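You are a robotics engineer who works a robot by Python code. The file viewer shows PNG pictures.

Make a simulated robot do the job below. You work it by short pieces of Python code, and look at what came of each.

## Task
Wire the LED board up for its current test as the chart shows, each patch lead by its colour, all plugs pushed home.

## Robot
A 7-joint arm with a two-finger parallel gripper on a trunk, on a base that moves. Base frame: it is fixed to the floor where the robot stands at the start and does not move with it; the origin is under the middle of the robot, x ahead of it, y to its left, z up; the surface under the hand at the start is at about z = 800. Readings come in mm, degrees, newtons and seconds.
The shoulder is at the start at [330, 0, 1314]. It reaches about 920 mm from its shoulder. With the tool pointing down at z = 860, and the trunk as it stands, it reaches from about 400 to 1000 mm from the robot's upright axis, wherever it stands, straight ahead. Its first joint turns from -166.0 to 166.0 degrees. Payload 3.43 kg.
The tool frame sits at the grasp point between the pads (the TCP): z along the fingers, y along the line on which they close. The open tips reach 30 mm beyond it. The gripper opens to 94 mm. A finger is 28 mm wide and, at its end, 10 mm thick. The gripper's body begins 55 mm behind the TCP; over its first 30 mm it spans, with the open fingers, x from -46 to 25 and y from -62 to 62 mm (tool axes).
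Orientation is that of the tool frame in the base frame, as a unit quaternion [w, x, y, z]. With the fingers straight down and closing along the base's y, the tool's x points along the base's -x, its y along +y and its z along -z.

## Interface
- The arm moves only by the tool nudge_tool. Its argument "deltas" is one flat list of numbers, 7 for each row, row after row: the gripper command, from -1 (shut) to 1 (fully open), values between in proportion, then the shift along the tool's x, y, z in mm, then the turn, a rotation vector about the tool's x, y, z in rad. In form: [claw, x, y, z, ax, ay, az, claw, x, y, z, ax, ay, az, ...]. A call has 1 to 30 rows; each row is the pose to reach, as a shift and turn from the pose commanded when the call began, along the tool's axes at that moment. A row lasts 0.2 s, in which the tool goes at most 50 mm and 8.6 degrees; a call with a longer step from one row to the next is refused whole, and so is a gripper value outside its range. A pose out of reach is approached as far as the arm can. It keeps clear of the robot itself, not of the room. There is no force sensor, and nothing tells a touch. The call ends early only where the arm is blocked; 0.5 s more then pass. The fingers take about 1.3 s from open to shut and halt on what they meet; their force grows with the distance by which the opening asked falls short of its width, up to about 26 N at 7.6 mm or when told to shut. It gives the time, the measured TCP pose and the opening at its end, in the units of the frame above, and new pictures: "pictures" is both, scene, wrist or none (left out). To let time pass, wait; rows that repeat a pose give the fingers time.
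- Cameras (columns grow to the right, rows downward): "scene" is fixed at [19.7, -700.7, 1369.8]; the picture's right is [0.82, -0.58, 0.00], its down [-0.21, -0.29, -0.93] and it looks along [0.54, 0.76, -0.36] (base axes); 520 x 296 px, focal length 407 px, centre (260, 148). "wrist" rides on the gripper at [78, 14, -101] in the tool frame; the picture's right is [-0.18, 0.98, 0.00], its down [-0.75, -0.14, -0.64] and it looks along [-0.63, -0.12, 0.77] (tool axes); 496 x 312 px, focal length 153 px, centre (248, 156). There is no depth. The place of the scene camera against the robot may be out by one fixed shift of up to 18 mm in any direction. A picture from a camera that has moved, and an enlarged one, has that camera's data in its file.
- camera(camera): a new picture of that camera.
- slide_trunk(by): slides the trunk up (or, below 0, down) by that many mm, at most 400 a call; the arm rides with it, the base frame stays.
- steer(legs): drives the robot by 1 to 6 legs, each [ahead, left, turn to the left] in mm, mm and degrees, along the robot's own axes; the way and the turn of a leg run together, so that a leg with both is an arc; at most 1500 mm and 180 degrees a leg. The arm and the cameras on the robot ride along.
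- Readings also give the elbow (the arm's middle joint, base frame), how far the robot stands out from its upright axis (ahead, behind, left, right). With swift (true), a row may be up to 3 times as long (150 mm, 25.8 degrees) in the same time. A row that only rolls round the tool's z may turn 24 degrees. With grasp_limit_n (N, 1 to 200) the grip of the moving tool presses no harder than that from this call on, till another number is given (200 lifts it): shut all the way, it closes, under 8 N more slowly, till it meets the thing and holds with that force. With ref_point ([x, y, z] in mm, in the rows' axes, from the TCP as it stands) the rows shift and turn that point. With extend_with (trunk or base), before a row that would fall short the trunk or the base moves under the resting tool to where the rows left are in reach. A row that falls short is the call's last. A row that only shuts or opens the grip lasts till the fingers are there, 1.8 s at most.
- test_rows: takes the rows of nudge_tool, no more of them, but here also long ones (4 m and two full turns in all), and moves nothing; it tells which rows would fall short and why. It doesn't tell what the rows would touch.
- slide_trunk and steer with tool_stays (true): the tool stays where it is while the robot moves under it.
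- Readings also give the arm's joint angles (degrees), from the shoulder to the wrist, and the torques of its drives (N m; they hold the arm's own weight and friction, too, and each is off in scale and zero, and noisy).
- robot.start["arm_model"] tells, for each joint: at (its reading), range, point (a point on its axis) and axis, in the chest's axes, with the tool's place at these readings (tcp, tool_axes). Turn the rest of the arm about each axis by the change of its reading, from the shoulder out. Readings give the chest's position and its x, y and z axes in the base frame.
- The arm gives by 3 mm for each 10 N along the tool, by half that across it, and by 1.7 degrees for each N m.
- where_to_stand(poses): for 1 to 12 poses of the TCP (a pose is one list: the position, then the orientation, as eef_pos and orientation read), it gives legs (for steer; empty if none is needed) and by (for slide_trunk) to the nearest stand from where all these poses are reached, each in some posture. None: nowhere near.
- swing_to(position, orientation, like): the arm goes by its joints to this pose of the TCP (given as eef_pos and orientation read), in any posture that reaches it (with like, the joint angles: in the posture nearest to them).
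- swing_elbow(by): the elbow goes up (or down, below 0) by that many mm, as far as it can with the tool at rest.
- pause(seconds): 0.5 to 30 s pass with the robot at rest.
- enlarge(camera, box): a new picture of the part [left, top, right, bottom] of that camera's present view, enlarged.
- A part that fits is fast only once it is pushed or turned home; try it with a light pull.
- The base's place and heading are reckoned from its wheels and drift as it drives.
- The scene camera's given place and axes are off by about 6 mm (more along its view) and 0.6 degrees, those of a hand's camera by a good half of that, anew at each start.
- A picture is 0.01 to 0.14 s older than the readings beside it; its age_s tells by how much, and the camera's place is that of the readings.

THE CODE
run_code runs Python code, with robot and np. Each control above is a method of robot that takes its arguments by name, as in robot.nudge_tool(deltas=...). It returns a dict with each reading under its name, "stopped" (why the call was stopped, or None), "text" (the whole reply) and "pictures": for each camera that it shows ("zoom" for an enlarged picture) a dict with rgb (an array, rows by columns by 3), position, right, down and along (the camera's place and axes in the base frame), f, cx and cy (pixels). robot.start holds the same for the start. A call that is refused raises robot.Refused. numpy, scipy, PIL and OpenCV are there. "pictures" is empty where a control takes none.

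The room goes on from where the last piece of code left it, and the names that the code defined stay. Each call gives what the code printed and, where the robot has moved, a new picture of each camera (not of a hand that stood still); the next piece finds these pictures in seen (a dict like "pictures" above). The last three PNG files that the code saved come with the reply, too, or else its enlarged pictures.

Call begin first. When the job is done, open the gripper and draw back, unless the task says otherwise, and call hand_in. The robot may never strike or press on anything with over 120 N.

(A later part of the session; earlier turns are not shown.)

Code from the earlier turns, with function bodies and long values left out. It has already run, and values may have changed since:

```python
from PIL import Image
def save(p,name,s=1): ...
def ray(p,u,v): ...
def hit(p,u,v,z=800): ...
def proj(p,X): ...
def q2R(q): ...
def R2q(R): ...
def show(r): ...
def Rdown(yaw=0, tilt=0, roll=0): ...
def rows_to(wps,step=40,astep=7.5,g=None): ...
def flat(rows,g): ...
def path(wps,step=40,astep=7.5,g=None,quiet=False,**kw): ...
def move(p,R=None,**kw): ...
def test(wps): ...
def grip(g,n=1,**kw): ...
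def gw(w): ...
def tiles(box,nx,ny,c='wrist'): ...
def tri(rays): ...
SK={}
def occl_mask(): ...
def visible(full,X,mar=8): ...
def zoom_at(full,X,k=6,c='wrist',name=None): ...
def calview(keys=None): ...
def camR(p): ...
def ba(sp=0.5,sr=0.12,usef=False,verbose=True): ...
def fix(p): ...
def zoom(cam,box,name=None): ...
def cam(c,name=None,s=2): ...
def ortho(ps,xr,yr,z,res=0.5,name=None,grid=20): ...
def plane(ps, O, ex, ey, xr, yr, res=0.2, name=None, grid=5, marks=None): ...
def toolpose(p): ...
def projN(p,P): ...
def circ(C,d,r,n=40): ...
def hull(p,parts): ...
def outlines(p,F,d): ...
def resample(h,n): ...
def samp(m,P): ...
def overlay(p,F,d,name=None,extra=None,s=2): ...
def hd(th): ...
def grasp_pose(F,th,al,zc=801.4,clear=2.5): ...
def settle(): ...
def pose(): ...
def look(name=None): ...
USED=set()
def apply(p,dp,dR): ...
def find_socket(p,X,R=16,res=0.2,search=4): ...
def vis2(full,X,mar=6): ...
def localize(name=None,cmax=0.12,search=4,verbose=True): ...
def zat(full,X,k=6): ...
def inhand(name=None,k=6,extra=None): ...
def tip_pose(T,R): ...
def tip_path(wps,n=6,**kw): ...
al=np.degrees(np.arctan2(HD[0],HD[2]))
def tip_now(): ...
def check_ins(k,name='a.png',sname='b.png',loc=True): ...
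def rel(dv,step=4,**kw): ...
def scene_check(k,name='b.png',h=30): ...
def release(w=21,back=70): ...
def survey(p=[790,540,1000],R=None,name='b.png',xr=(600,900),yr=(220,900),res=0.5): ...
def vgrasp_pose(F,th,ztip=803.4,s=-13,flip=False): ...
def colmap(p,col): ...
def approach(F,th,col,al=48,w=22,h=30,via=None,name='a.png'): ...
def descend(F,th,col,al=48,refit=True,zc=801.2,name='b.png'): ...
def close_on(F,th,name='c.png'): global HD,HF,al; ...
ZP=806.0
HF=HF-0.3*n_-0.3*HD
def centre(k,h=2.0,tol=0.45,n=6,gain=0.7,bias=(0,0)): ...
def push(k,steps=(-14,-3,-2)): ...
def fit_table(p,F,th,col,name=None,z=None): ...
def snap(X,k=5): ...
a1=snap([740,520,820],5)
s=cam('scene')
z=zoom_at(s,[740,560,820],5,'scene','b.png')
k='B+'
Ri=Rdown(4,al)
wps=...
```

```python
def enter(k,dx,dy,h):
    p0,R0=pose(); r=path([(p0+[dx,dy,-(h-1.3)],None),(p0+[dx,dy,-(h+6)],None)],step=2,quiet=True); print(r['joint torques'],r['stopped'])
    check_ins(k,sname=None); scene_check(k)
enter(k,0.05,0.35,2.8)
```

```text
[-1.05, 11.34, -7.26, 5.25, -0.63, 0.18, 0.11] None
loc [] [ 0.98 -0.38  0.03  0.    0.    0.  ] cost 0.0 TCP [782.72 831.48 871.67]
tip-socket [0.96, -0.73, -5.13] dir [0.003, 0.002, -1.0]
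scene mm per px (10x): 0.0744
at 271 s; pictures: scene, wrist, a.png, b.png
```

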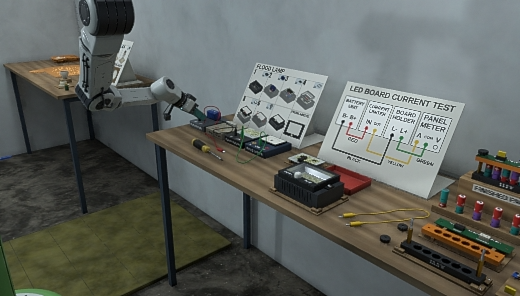

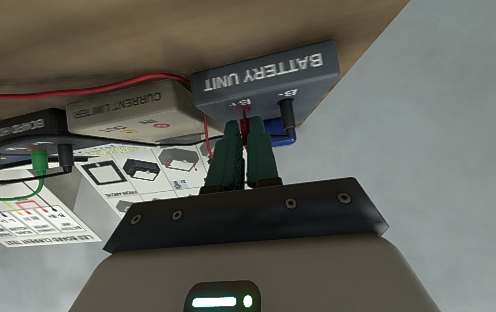

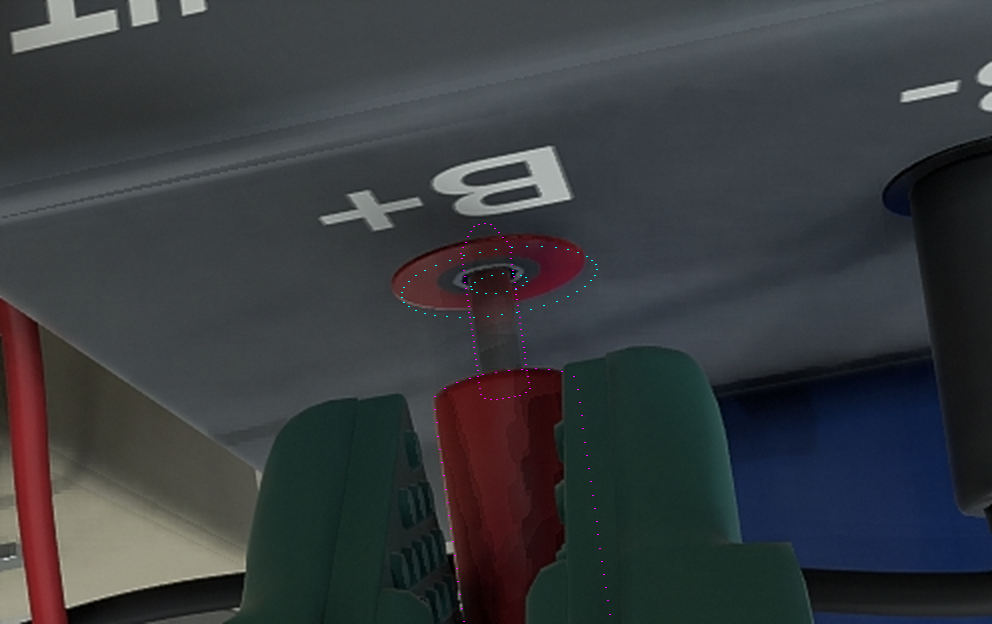

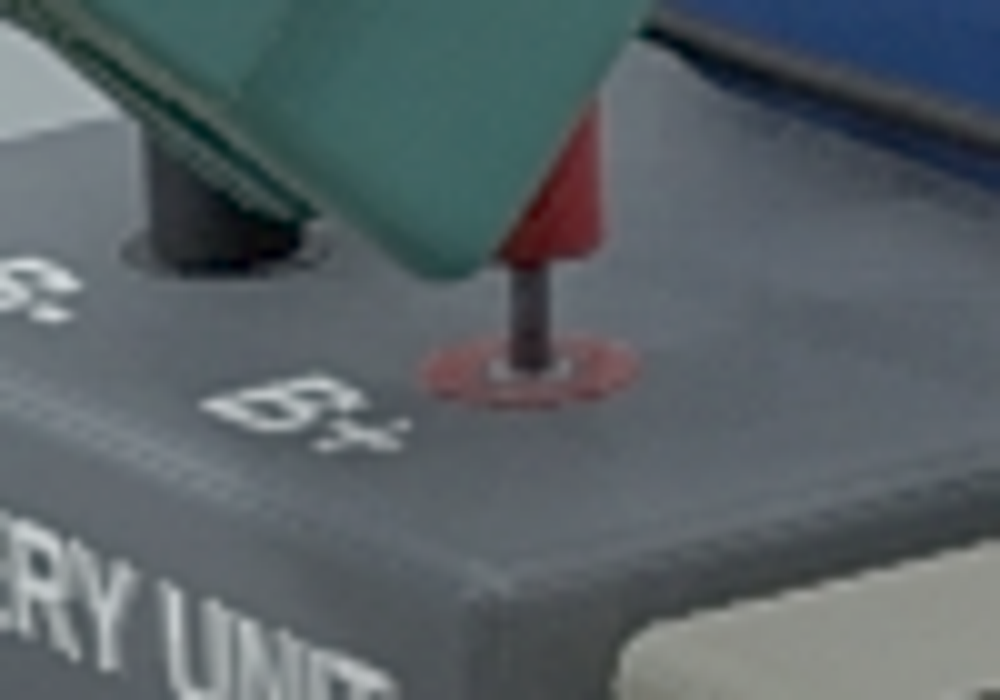

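```python
push(k,(-13,-3))
check_ins(k,sname=None); scene_check(k)
```

```text
push -13 tip [0.25, 0.16, -13.6] [-1.13, 10.2, -4.04, 2.26, 0.14, -0.62, 0.11] None
push -3 tip [0.24, 0.37, -14.02] [-1.06, 9.14, -3.24, -0.02, 0.71, -0.6, 0.08] None
loc [] [ 0.46 -0.23 -0.32  0.    0.    0.  ] cost 0.0 TCP [781.44 832.83 862.72]
tip-socket [0.47, 0.61, -13.6] dir [0.02, 0.003, -1.0]
scene mm per px (10x): 0.0744
at 273 s; pictures: scene, wrist, a.png, b.png
```

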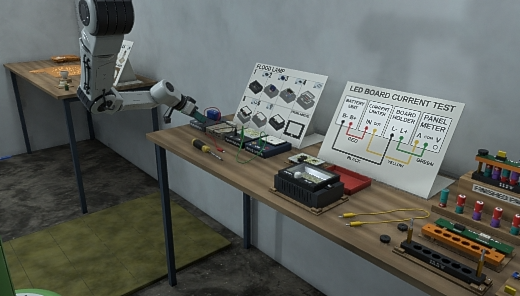

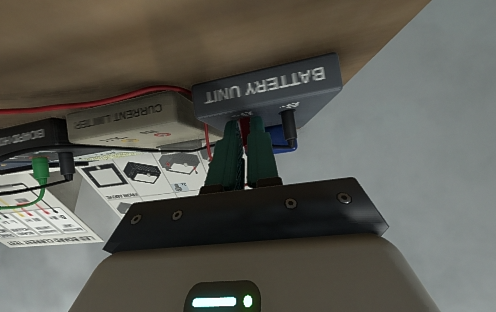

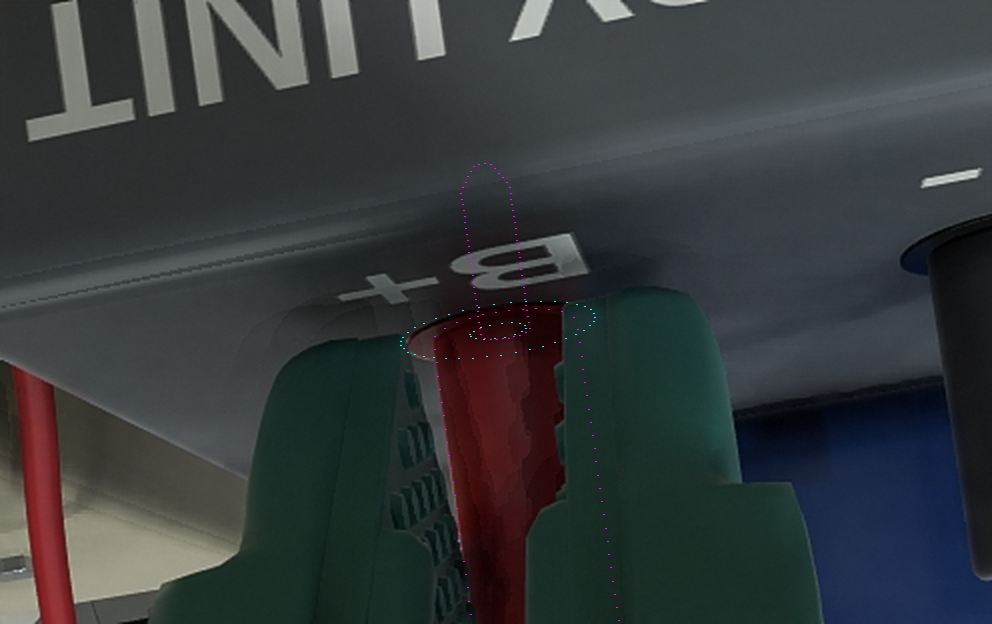

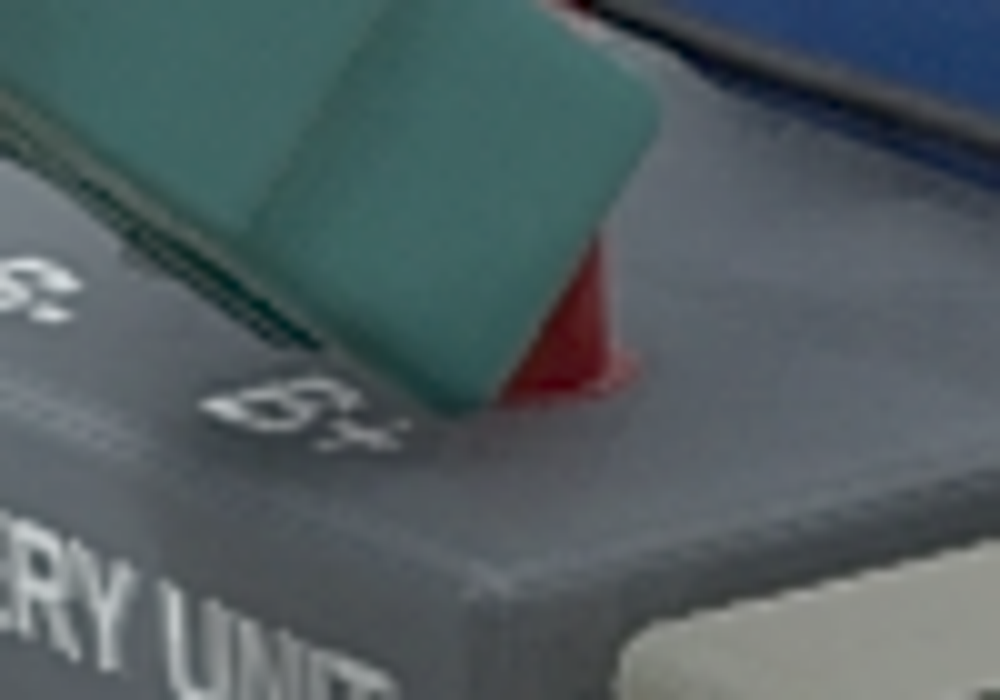

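```python
rel([0,0,6],step=2); release(); USED.add('B+')
full=look(); z=zoom_at(full,SK[k]+[0,0,18],5,name='a.png')
p0,R0=pose(); move(p0-R0[:,2]*50+[0,0,60],None,step=15,quiet=True)
T=survey([800,690,1030],Rdown(15,-10),xr=(620,930),yr=(400,940),res=0.42)
zoom_at(cam('scene'),[780,680,840],4,'scene','c.png');
```

```text
width 21.3 None
t 280.0 pos [799.1, 689.5, 1030.9] q [-0.086, -0.13, 0.988, -0.01] w 93.4 stop None
   J [-67.2, 75.0, 81.2, 69.5, -75.5, -102.3, -16.1] elb [505.7, 730.2, 1225.3] base [0.8, 412.0, 0.3] chest [330.7, 413.8, 1316.1]
at 280 s; pictures: scene, wrist, a.png, b.png, c.png
```

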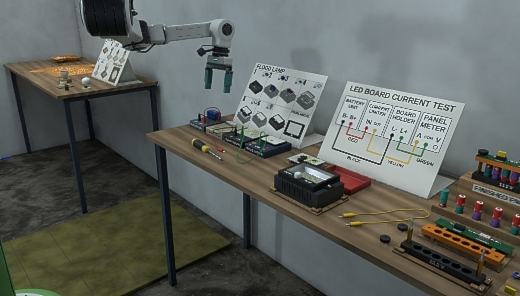

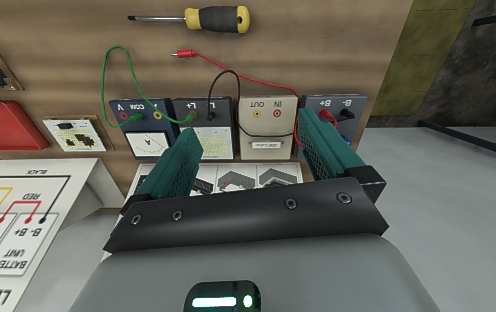

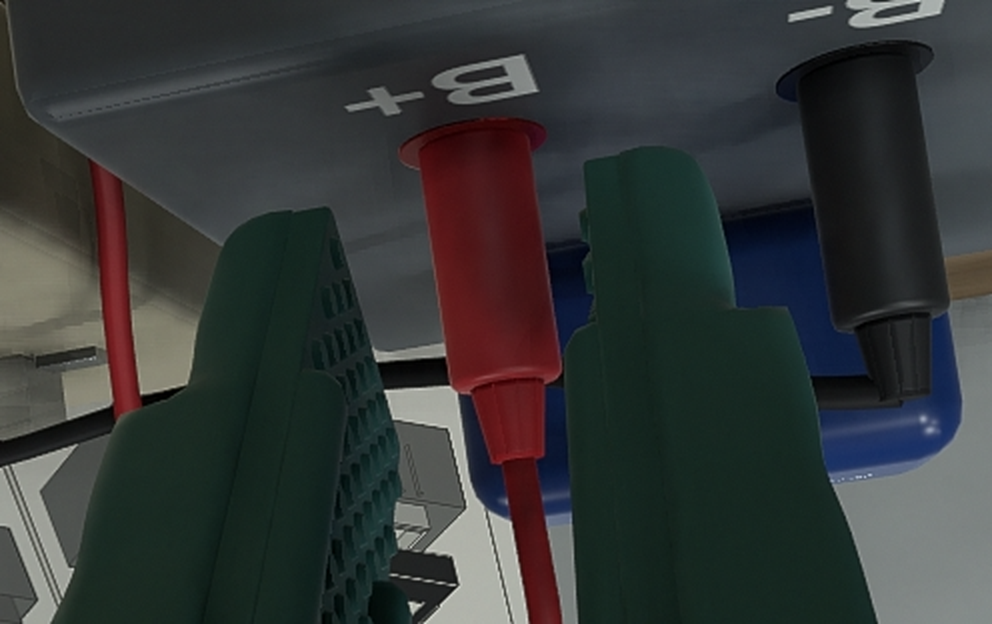

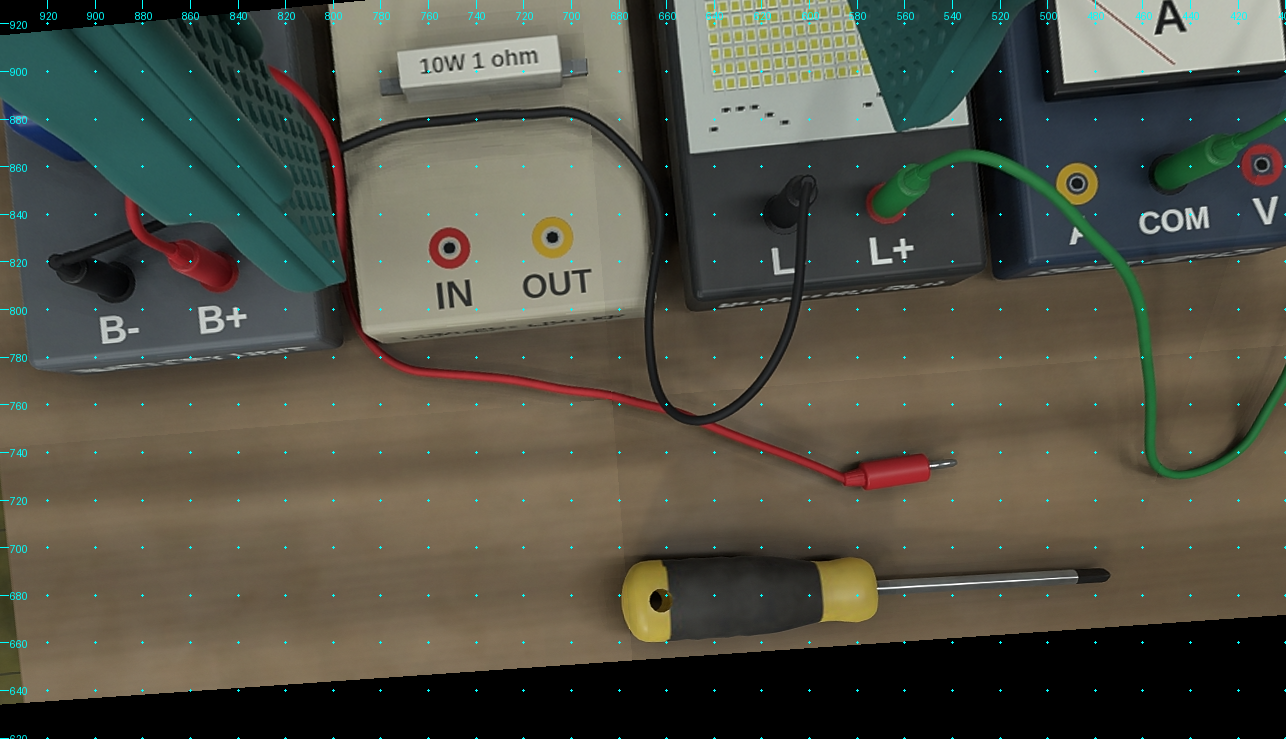

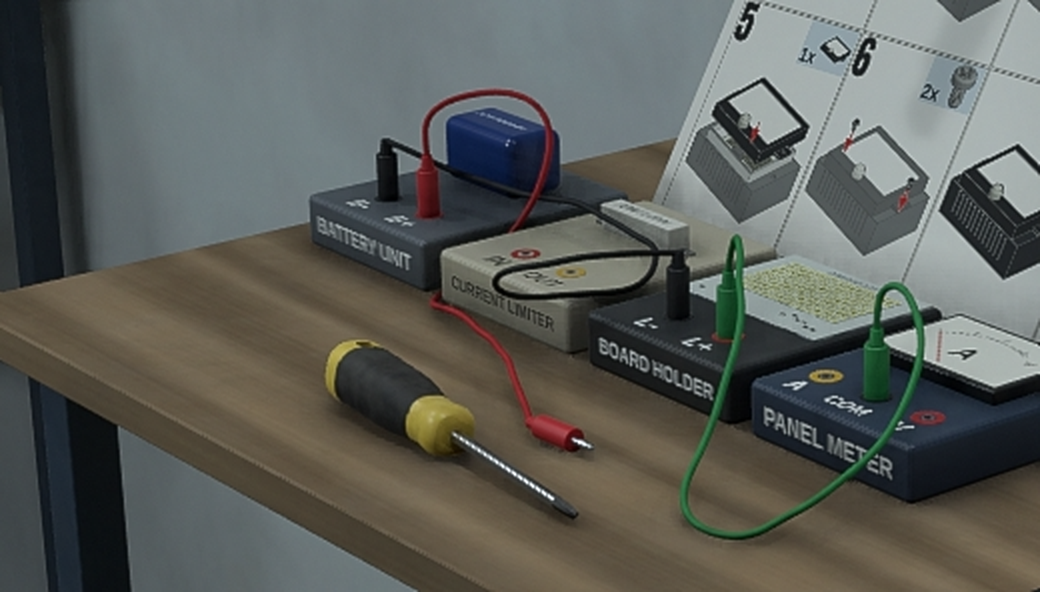

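```python
Fr,thr=approach(np.array([733.3,551,ZP]),-82.5,'red',al=51,w=23,via=[([750,600,1000],Rdown(60,-20))])
zoom_at(cam('scene'),[740,620,850],6,'scene','c.png');
```

```text
t 283.4 pos [729.8, 583.2, 861.8] q [0.22, 0.709, -0.621, 0.253] w 22.6 stop None
   J [-85.7, 42.5, 82.1, 73.6, -81.5, -87.7, -81.7] elb [388.9, 665.2, 1050.1] base [0.9, 412.0, 0.3] chest [331.0, 413.4, 1317.4]
loc [('V', np.float64(0.03))] [ 0.06 -0.15  0.56 -0.   -0.04  0.04] cost 0.4 TCP [730.63 583.66 861.64]
plug F [733.56, 551.33, 806.0] heading -80.9 score 0.43
at 283 s; pictures: scene, wrist, a.png, c.png
```

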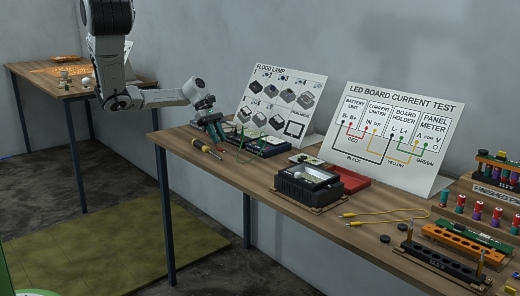

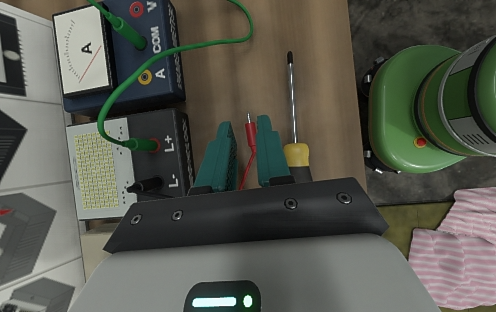

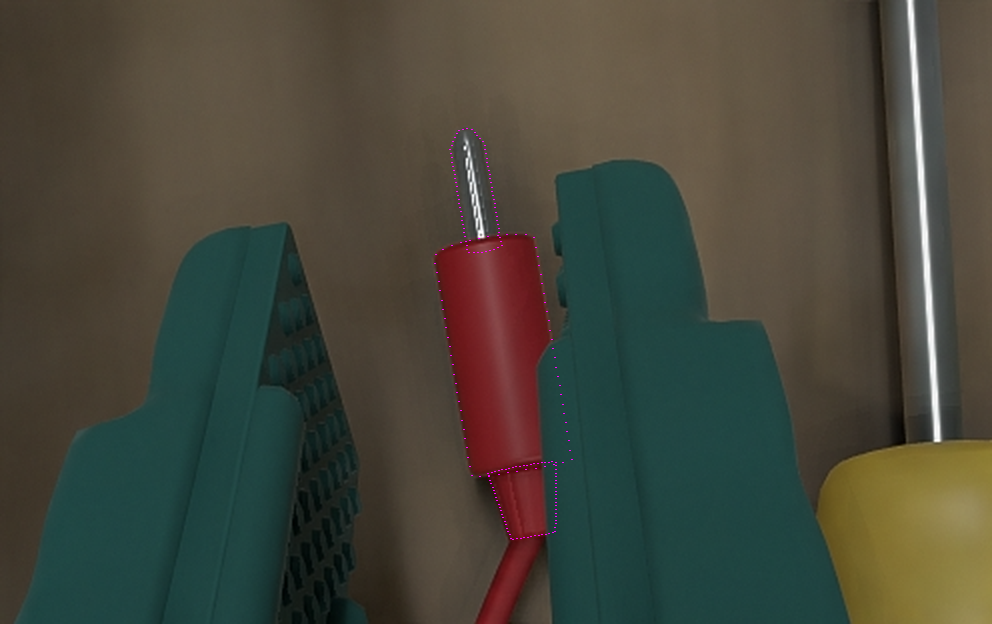

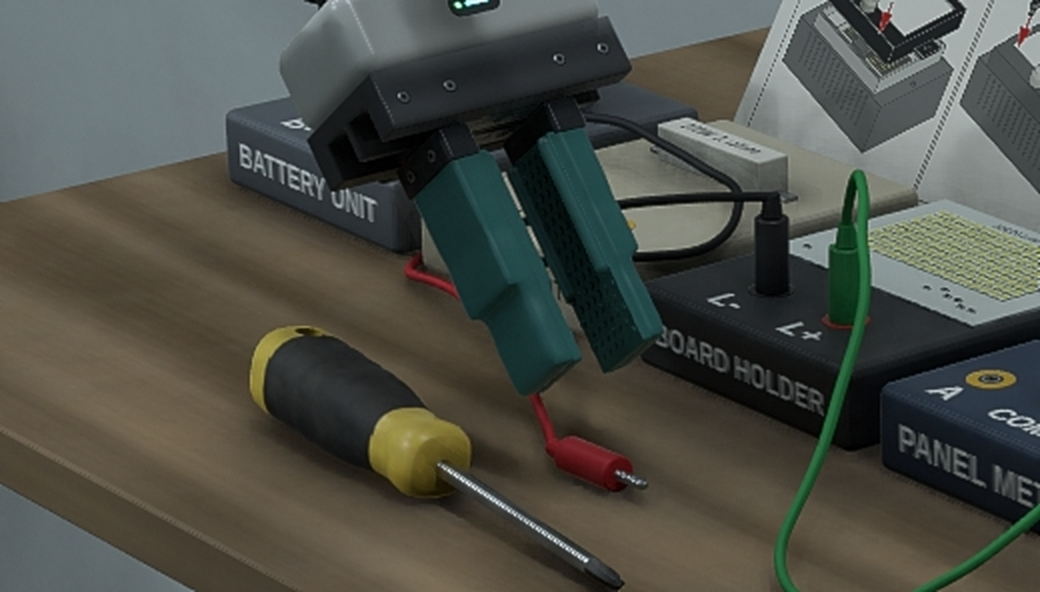

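```python
Fr,thr=descend(Fr,thr,'red',al=51,zc=800.9)
zoom_at(cam('scene'),[740,620,840],6,'scene','c.png');
```

```text
loc [('A', np.float64(0.02))] [ 0.7   0.4   1.02  0.04 -0.01  0.05] cost 0.6 TCP [729.21 583.16 839.04]
plug F [733.61, 551.15, 806.0] heading -81.1 score 0.55
loc [('A', np.float64(0.02))] [ 0.36 -0.39  0.13 -0.05 -0.07 -0.01] cost 1.0 TCP [728.08 583.31 833.19]
left to go [0.56, -0.28, -0.16] corner [729.2 575.4 801.1]
at 285 s; pictures: scene, wrist, b.png, c.png
```

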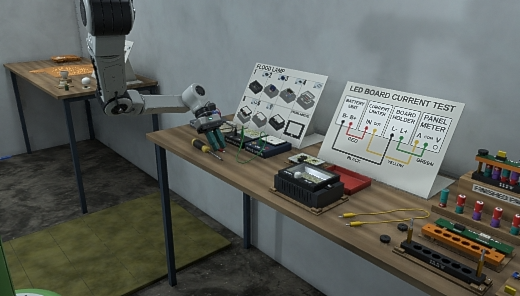

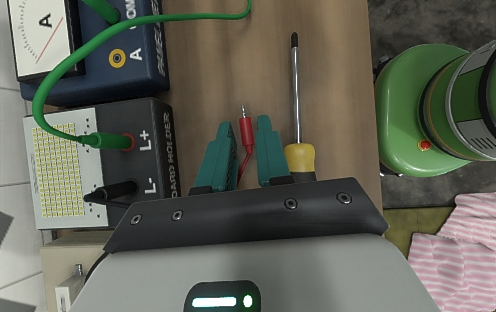

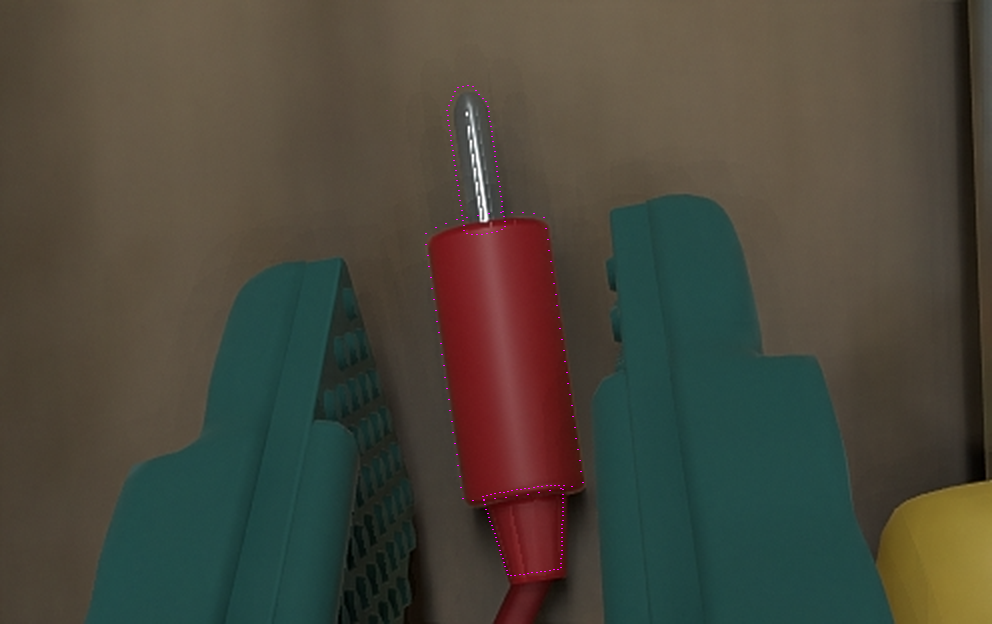

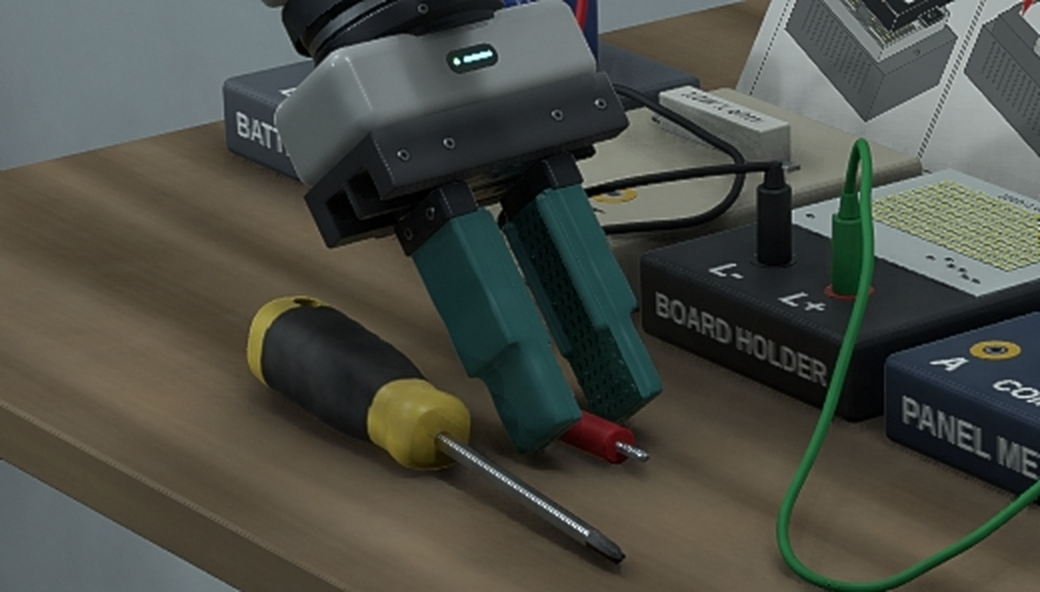

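```python
full=localize(); z=zat(full,Fr-8*hd(thr),5); Fr,thr=fit_table(z,Fr,thr,'red')
close_on(Fr,thr,'a.png')
p0,R0=pose()
r=path([(p0+[0,3,35],None),(p0+[-25,25,65],None)],step=10,quiet=True)
k='IN'; Ri=Rdown(6,al)
r=tip_path([([680,650,900],Rdown(70,-25)),([680,730,920],Rdown(35,10)),([720,790,915],Rdown(6,al))],step=15,astep=6)
zoom_at(cam('scene'),[760,740,860],4,'scene','b.png');
r=tip_path([([790,765,895],Ri),(SK[k]+[0,0,40],Ri)],step=12,astep=6)
zoom_at(cam('scene'),[780,740,860],5,'scene','c.png');
```

```text
loc [('A', np.float64(0.02))] [ 0.36 -0.39  0.13 -0.05 -0.07 -0.01] cost 1.0 TCP [728.09 583.31 833.19]
plug F [733.26, 551.7, 806.0] heading -81.3 score 0.55
width 10.5 None
loc [('A', np.float64(0.02))] [-0.15 -0.22  0.26 -0.04 -0.06 -0.01] cost 0.8 TCP [728.5  583.31 832.41]
HF [8.02, 0.21, 40.68] [0.774, 0.001, 0.633]
t 296.0 pos [693.6, 786.4, 961.0] q [0.428, -0.043, 0.903, 0.022] w 10.5 stop None
   J [-118.6, 58.5, 99.6, 98.0, -71.8, -36.7, 18.9] elb [210.6, 705.4, 1119.3] base [0.8, 412.0, 0.3] chest [330.8, 413.6, 1316.0]
t 298.8 pos [793.9, 742.4, 914.9] q [0.428, -0.047, 0.902, 0.023] w 10.4 stop None
   J [-102.0, 51.4, 94.3, 89.3, -56.2, -35.6, 6.4] elb [306.6, 704.7, 1083.3] base [0.8, 412.0, 0.3] chest [329.9, 414.2, 1318.0]
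at 299 s; pictures: scene, wrist, a.png, b.png, c.png
```

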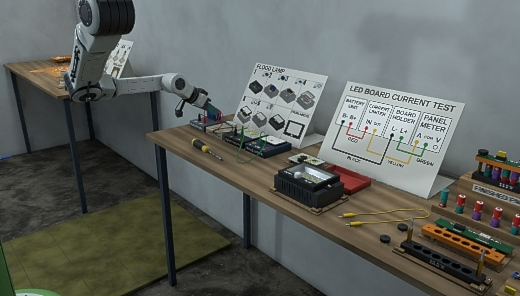

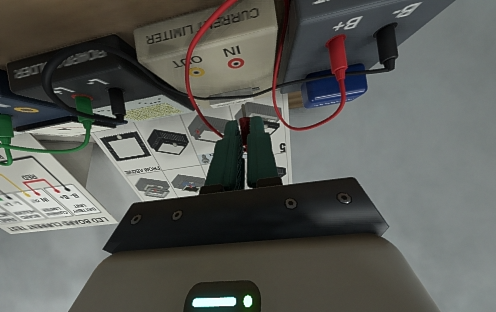

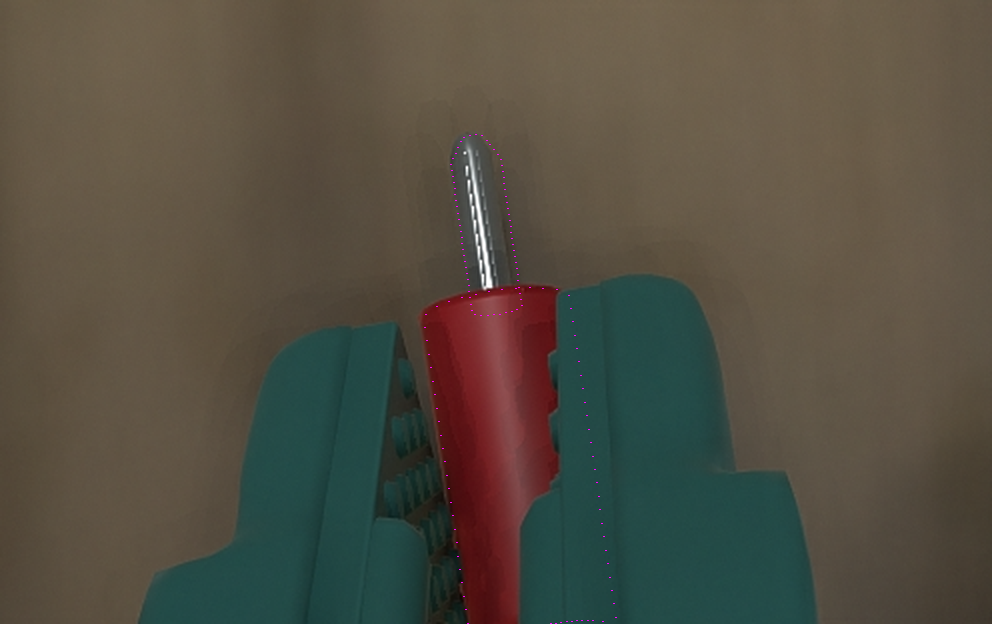

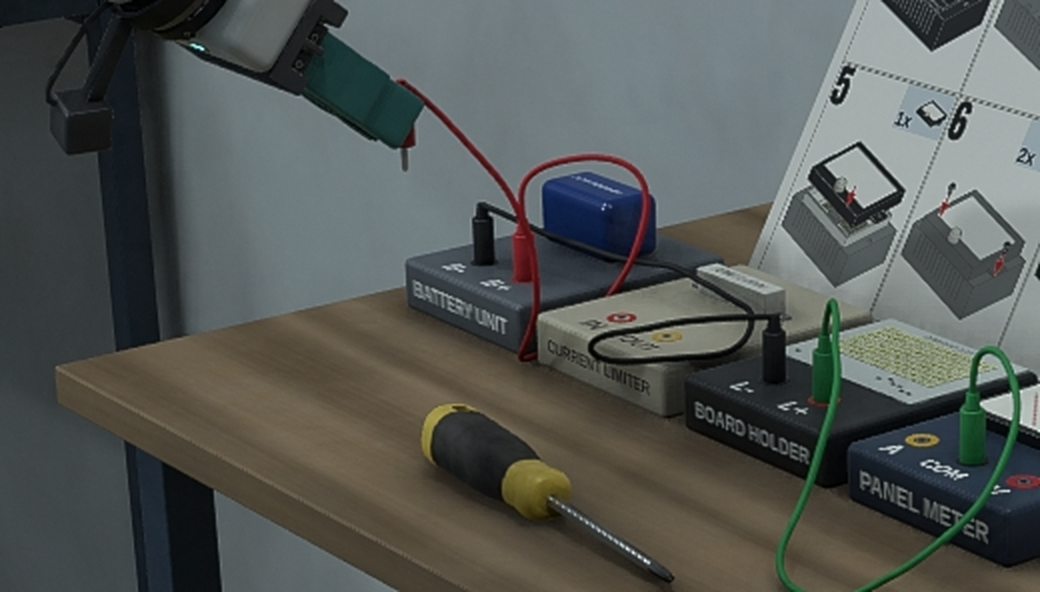

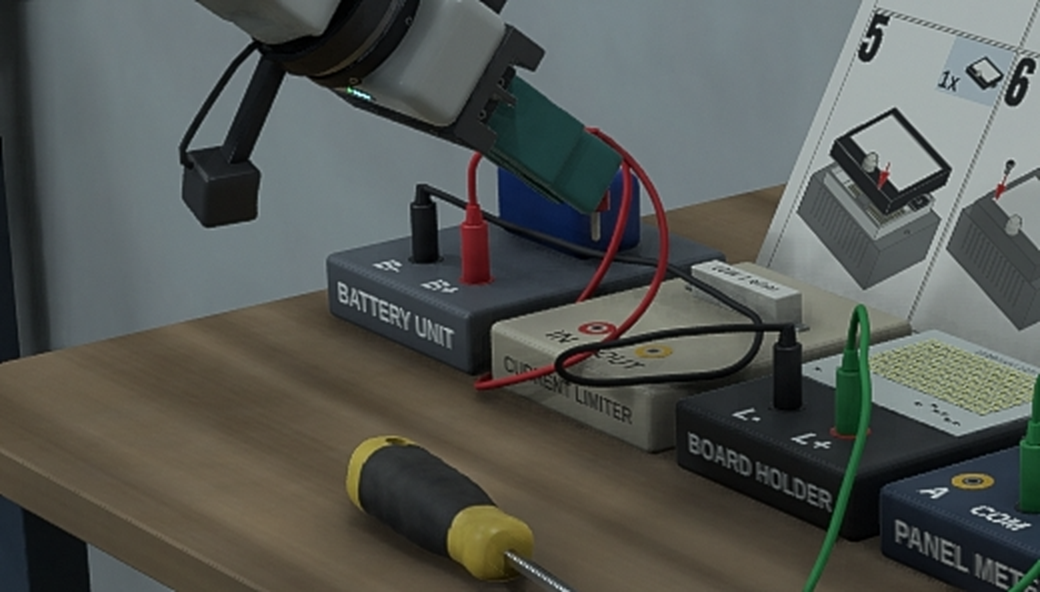

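```python
HF[1]=-0.05
r=tip_path([(SK[k]+[0,0,10],Ri)],step=10,quiet=True); localize(search=6,cmax=0.2)
centre(k,n=3,gain=0.85,bias=(0.4,0))
check_ins(k,sname=None); scene_check(k)
zoom_at(cam('scene'),[780,740,860],5,'scene','c.png');
```

```text
loc [('A', np.float64(0.14)), ('IN', np.float64(0.13)), ('OUT', np.float64(0.13))] [-0.24 -1.44 -0.52  0.13  0.07  0.03] cost 3.0 TCP [791.91 741.97 886.91]
  err [-0.29, 0.91, 2.72]
  err [1.22, -0.05, 2.14]
  err [-0.35, -0.06, 1.68]
loc [('A', np.float64(0.13))] [-0.3  -0.14 -0.88  0.05  0.03  0.04] cost 0.4 TCP [791.75 741.73 877.61]
tip-socket [-0.35, -0.06, 1.68] dir [-0.001, 0.004, -1.0]
scene mm per px (10x): 0.0715
at 302 s; pictures: scene, wrist, a.png, b.png, c.png
```

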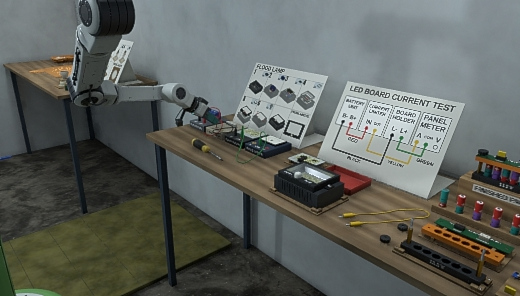

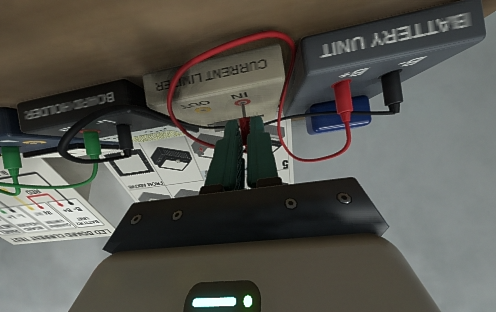

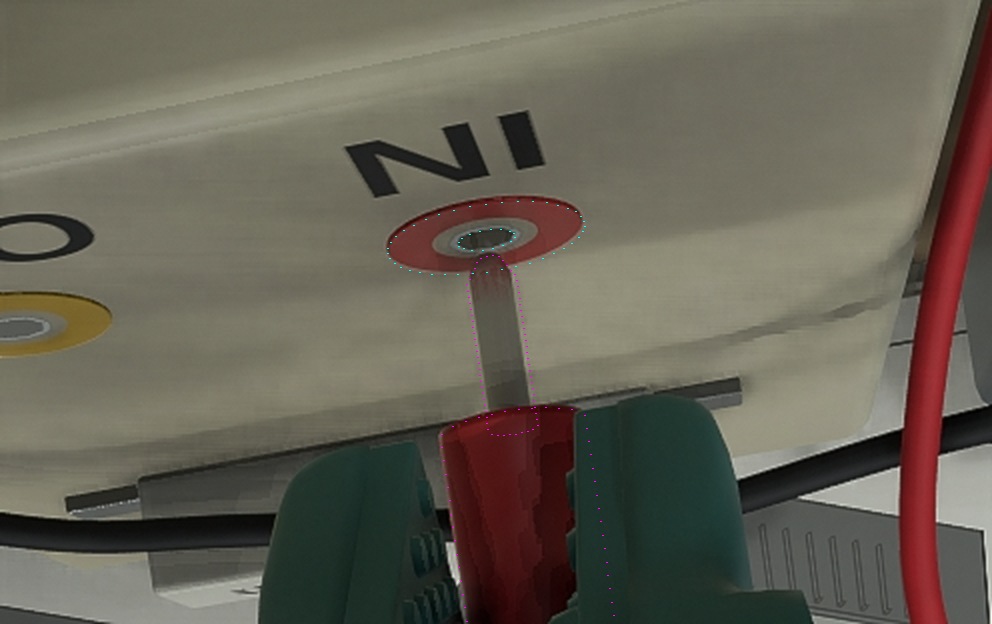

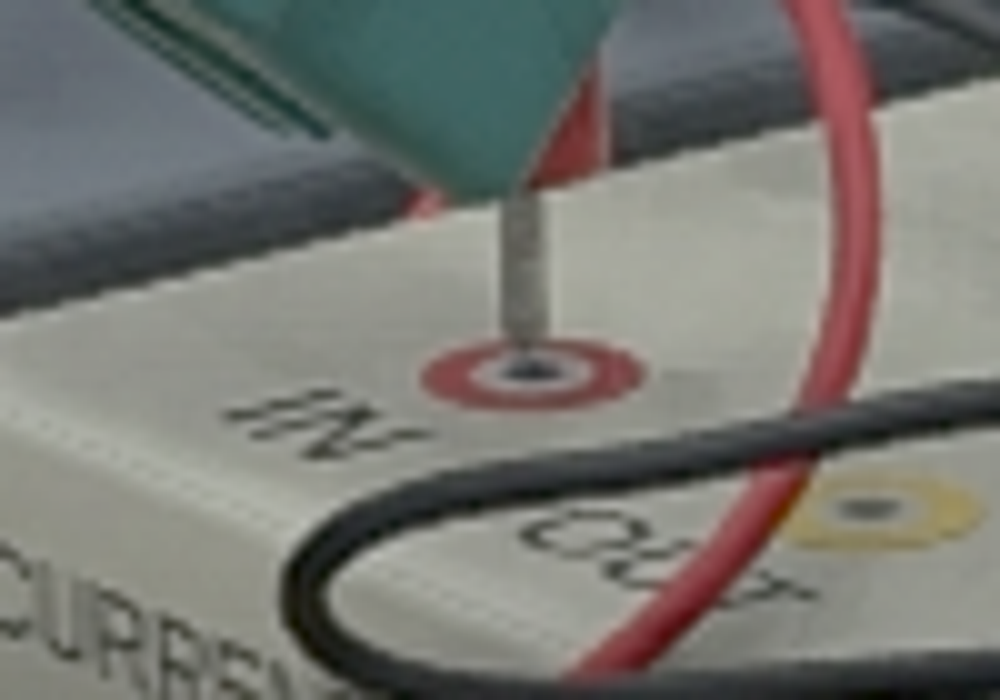

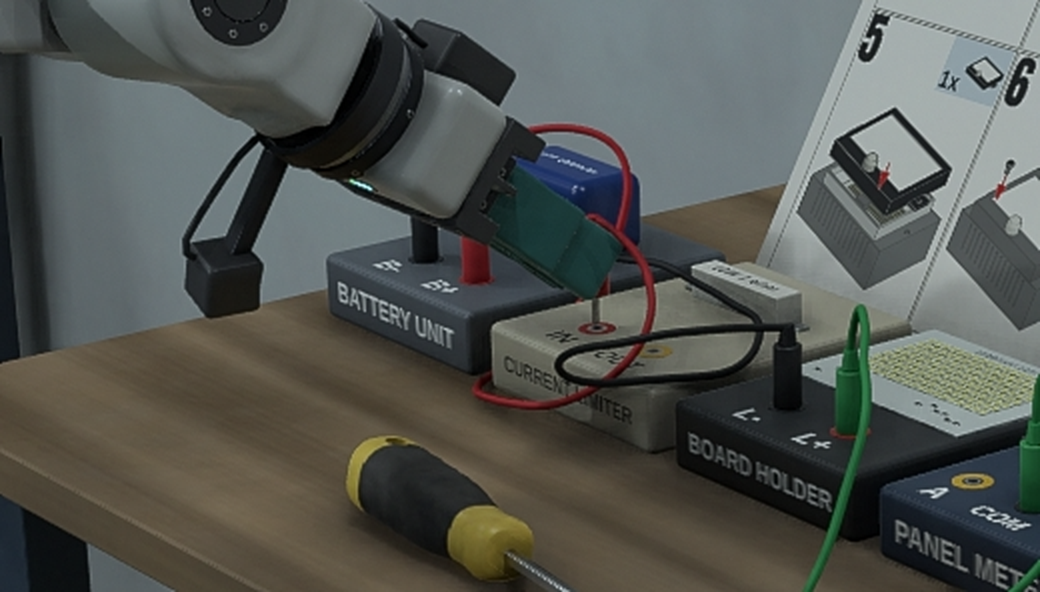

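```python
enter(k,0.35,0.0,1.7)
```

```text
[-0.43, 10.2, -7.73, 4.03, -0.64, 0.35, 0.2] None
loc [('A', np.float64(0.17))] [ 0.36 -0.12 -0.35  0.05  0.02  0.08] cost 0.7 TCP [792.61 741.45 871.77]
tip-socket [0.55, -0.56, -4.16] dir [-0.0, -0.001, -1.0]
scene mm per px (10x): 0.0715
at 303 s; pictures: scene, wrist, a.png, b.png
```

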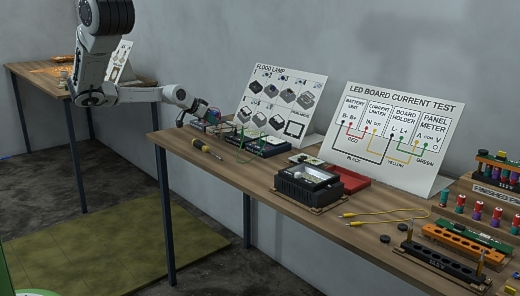

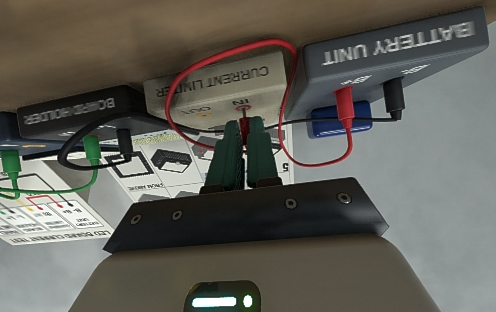

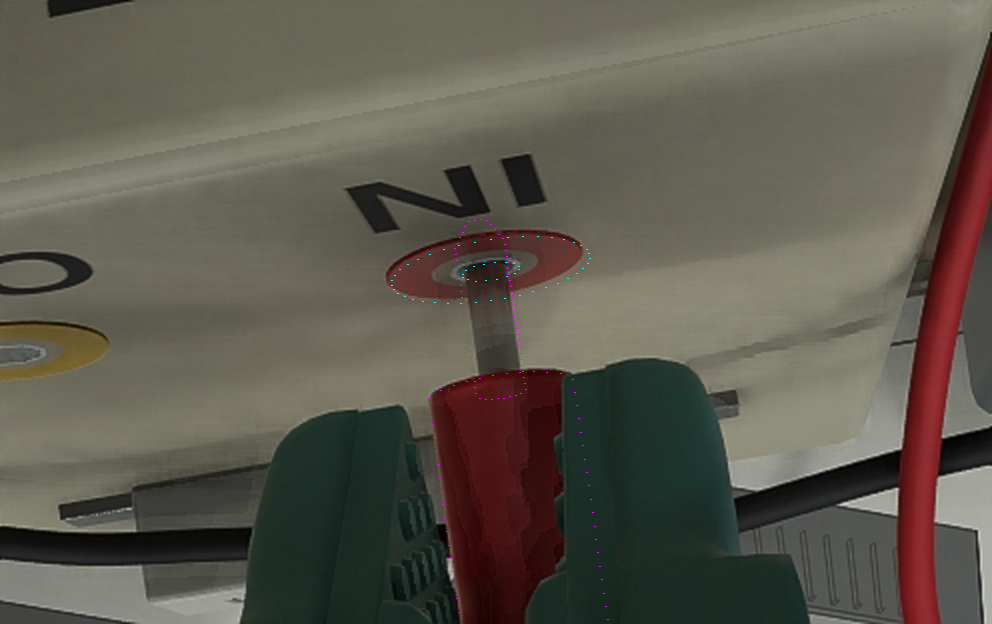

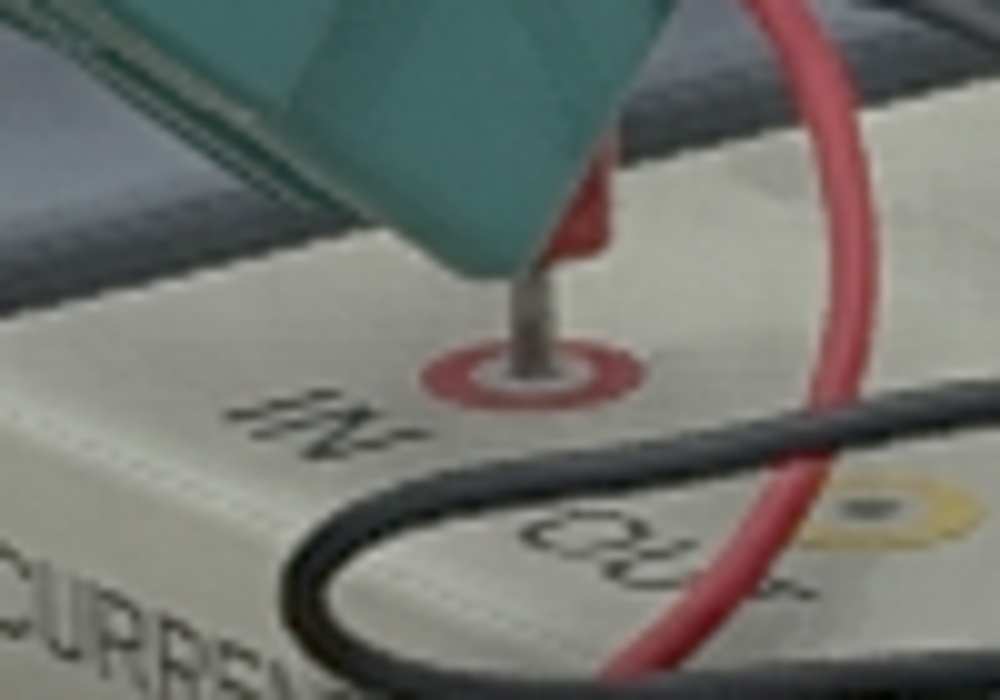

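```python
push(k,(-13,-3))
check_ins(k,sname=None); scene_check(k)
```

```text
push -13 tip [1.07, 0.11, -13.54] [-1.29, 9.35, -5.12, 2.17, -0.11, -0.75, 0.11] None
push -3 tip [1.22, -0.12, -13.83] [-0.86, 8.37, -2.3, 0.91, -0.01, -1.84, 0.08] None
loc [] [0.01 0.01 0.32 0.   0.   0.  ] cost 0.0 TCP [792.29 741.49 861.68]
tip-socket [0.92, -0.47, -13.84] dir [0.015, 0.001, -1.0]
scene mm per px (10x): 0.0715
at 306 s; pictures: scene, wrist, a.png, b.png
```

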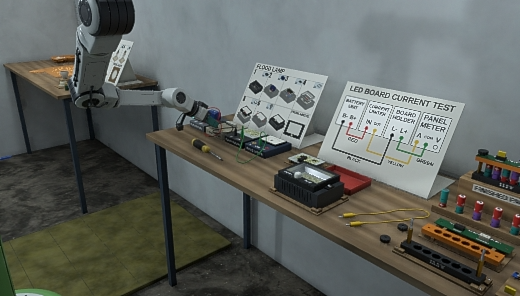

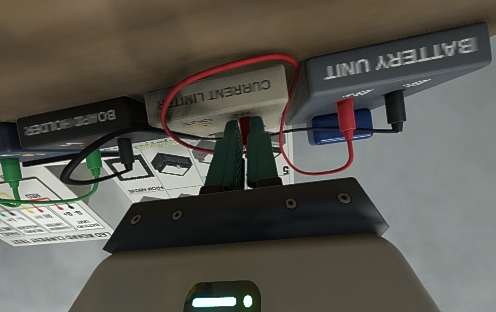

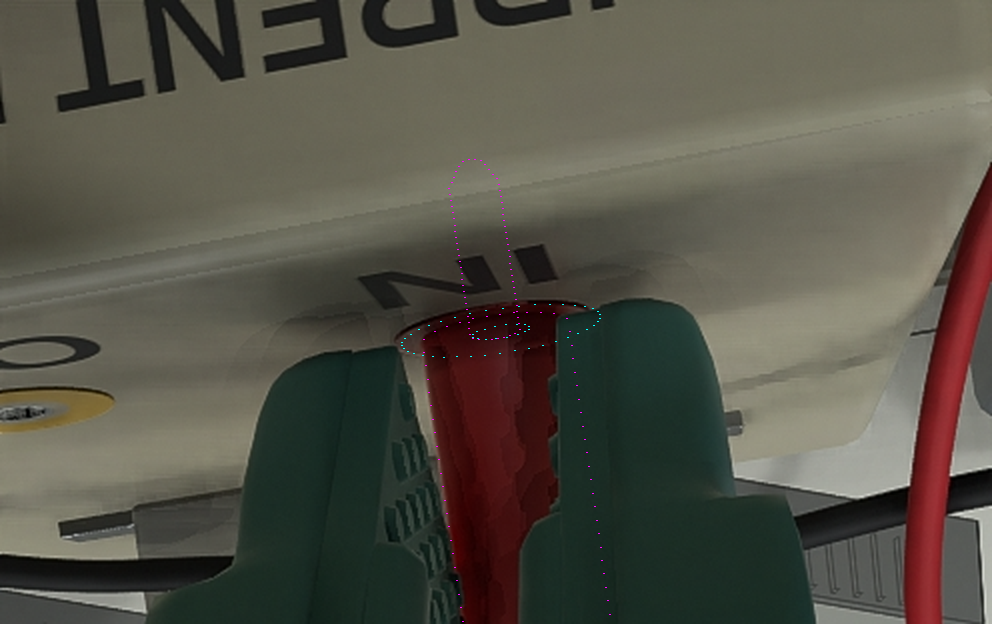

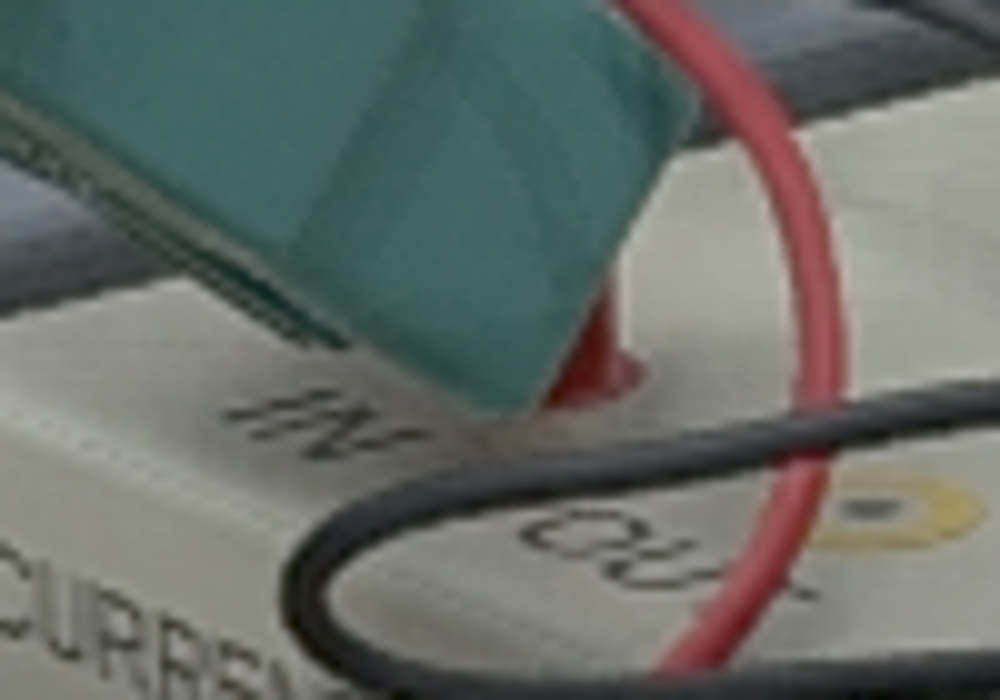

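```python
rel([0,0,6],step=2); release(); USED.add('IN')
full=look(); z=zoom_at(full,SK[k]+[0,0,18],5,name='a.png')
p0,R0=pose(); move(p0-R0[:,2]*50+[0,0,60],None,step=15,quiet=True)
T=survey([870,640,1060],Rdown(15,-10),xr=(680,940),yr=(380,920),res=0.42)
zoom_at(cam('scene'),[800,640,850],4,'scene','c.png');
```

```text
width 21.4 None
t 312.7 pos [870.4, 640.0, 1058.0] q [-0.088, -0.13, 0.988, -0.013] w 93.9 stop None
   J [-53.8, 79.0, 79.6, 56.9, -78.1, -102.1, -17.1] elb [574.7, 688.2, 1253.8] base [0.8, 412.0, 0.3] chest [330.3, 413.2, 1315.7]
at 313 s; pictures: scene, wrist, a.png, b.png, c.png
```

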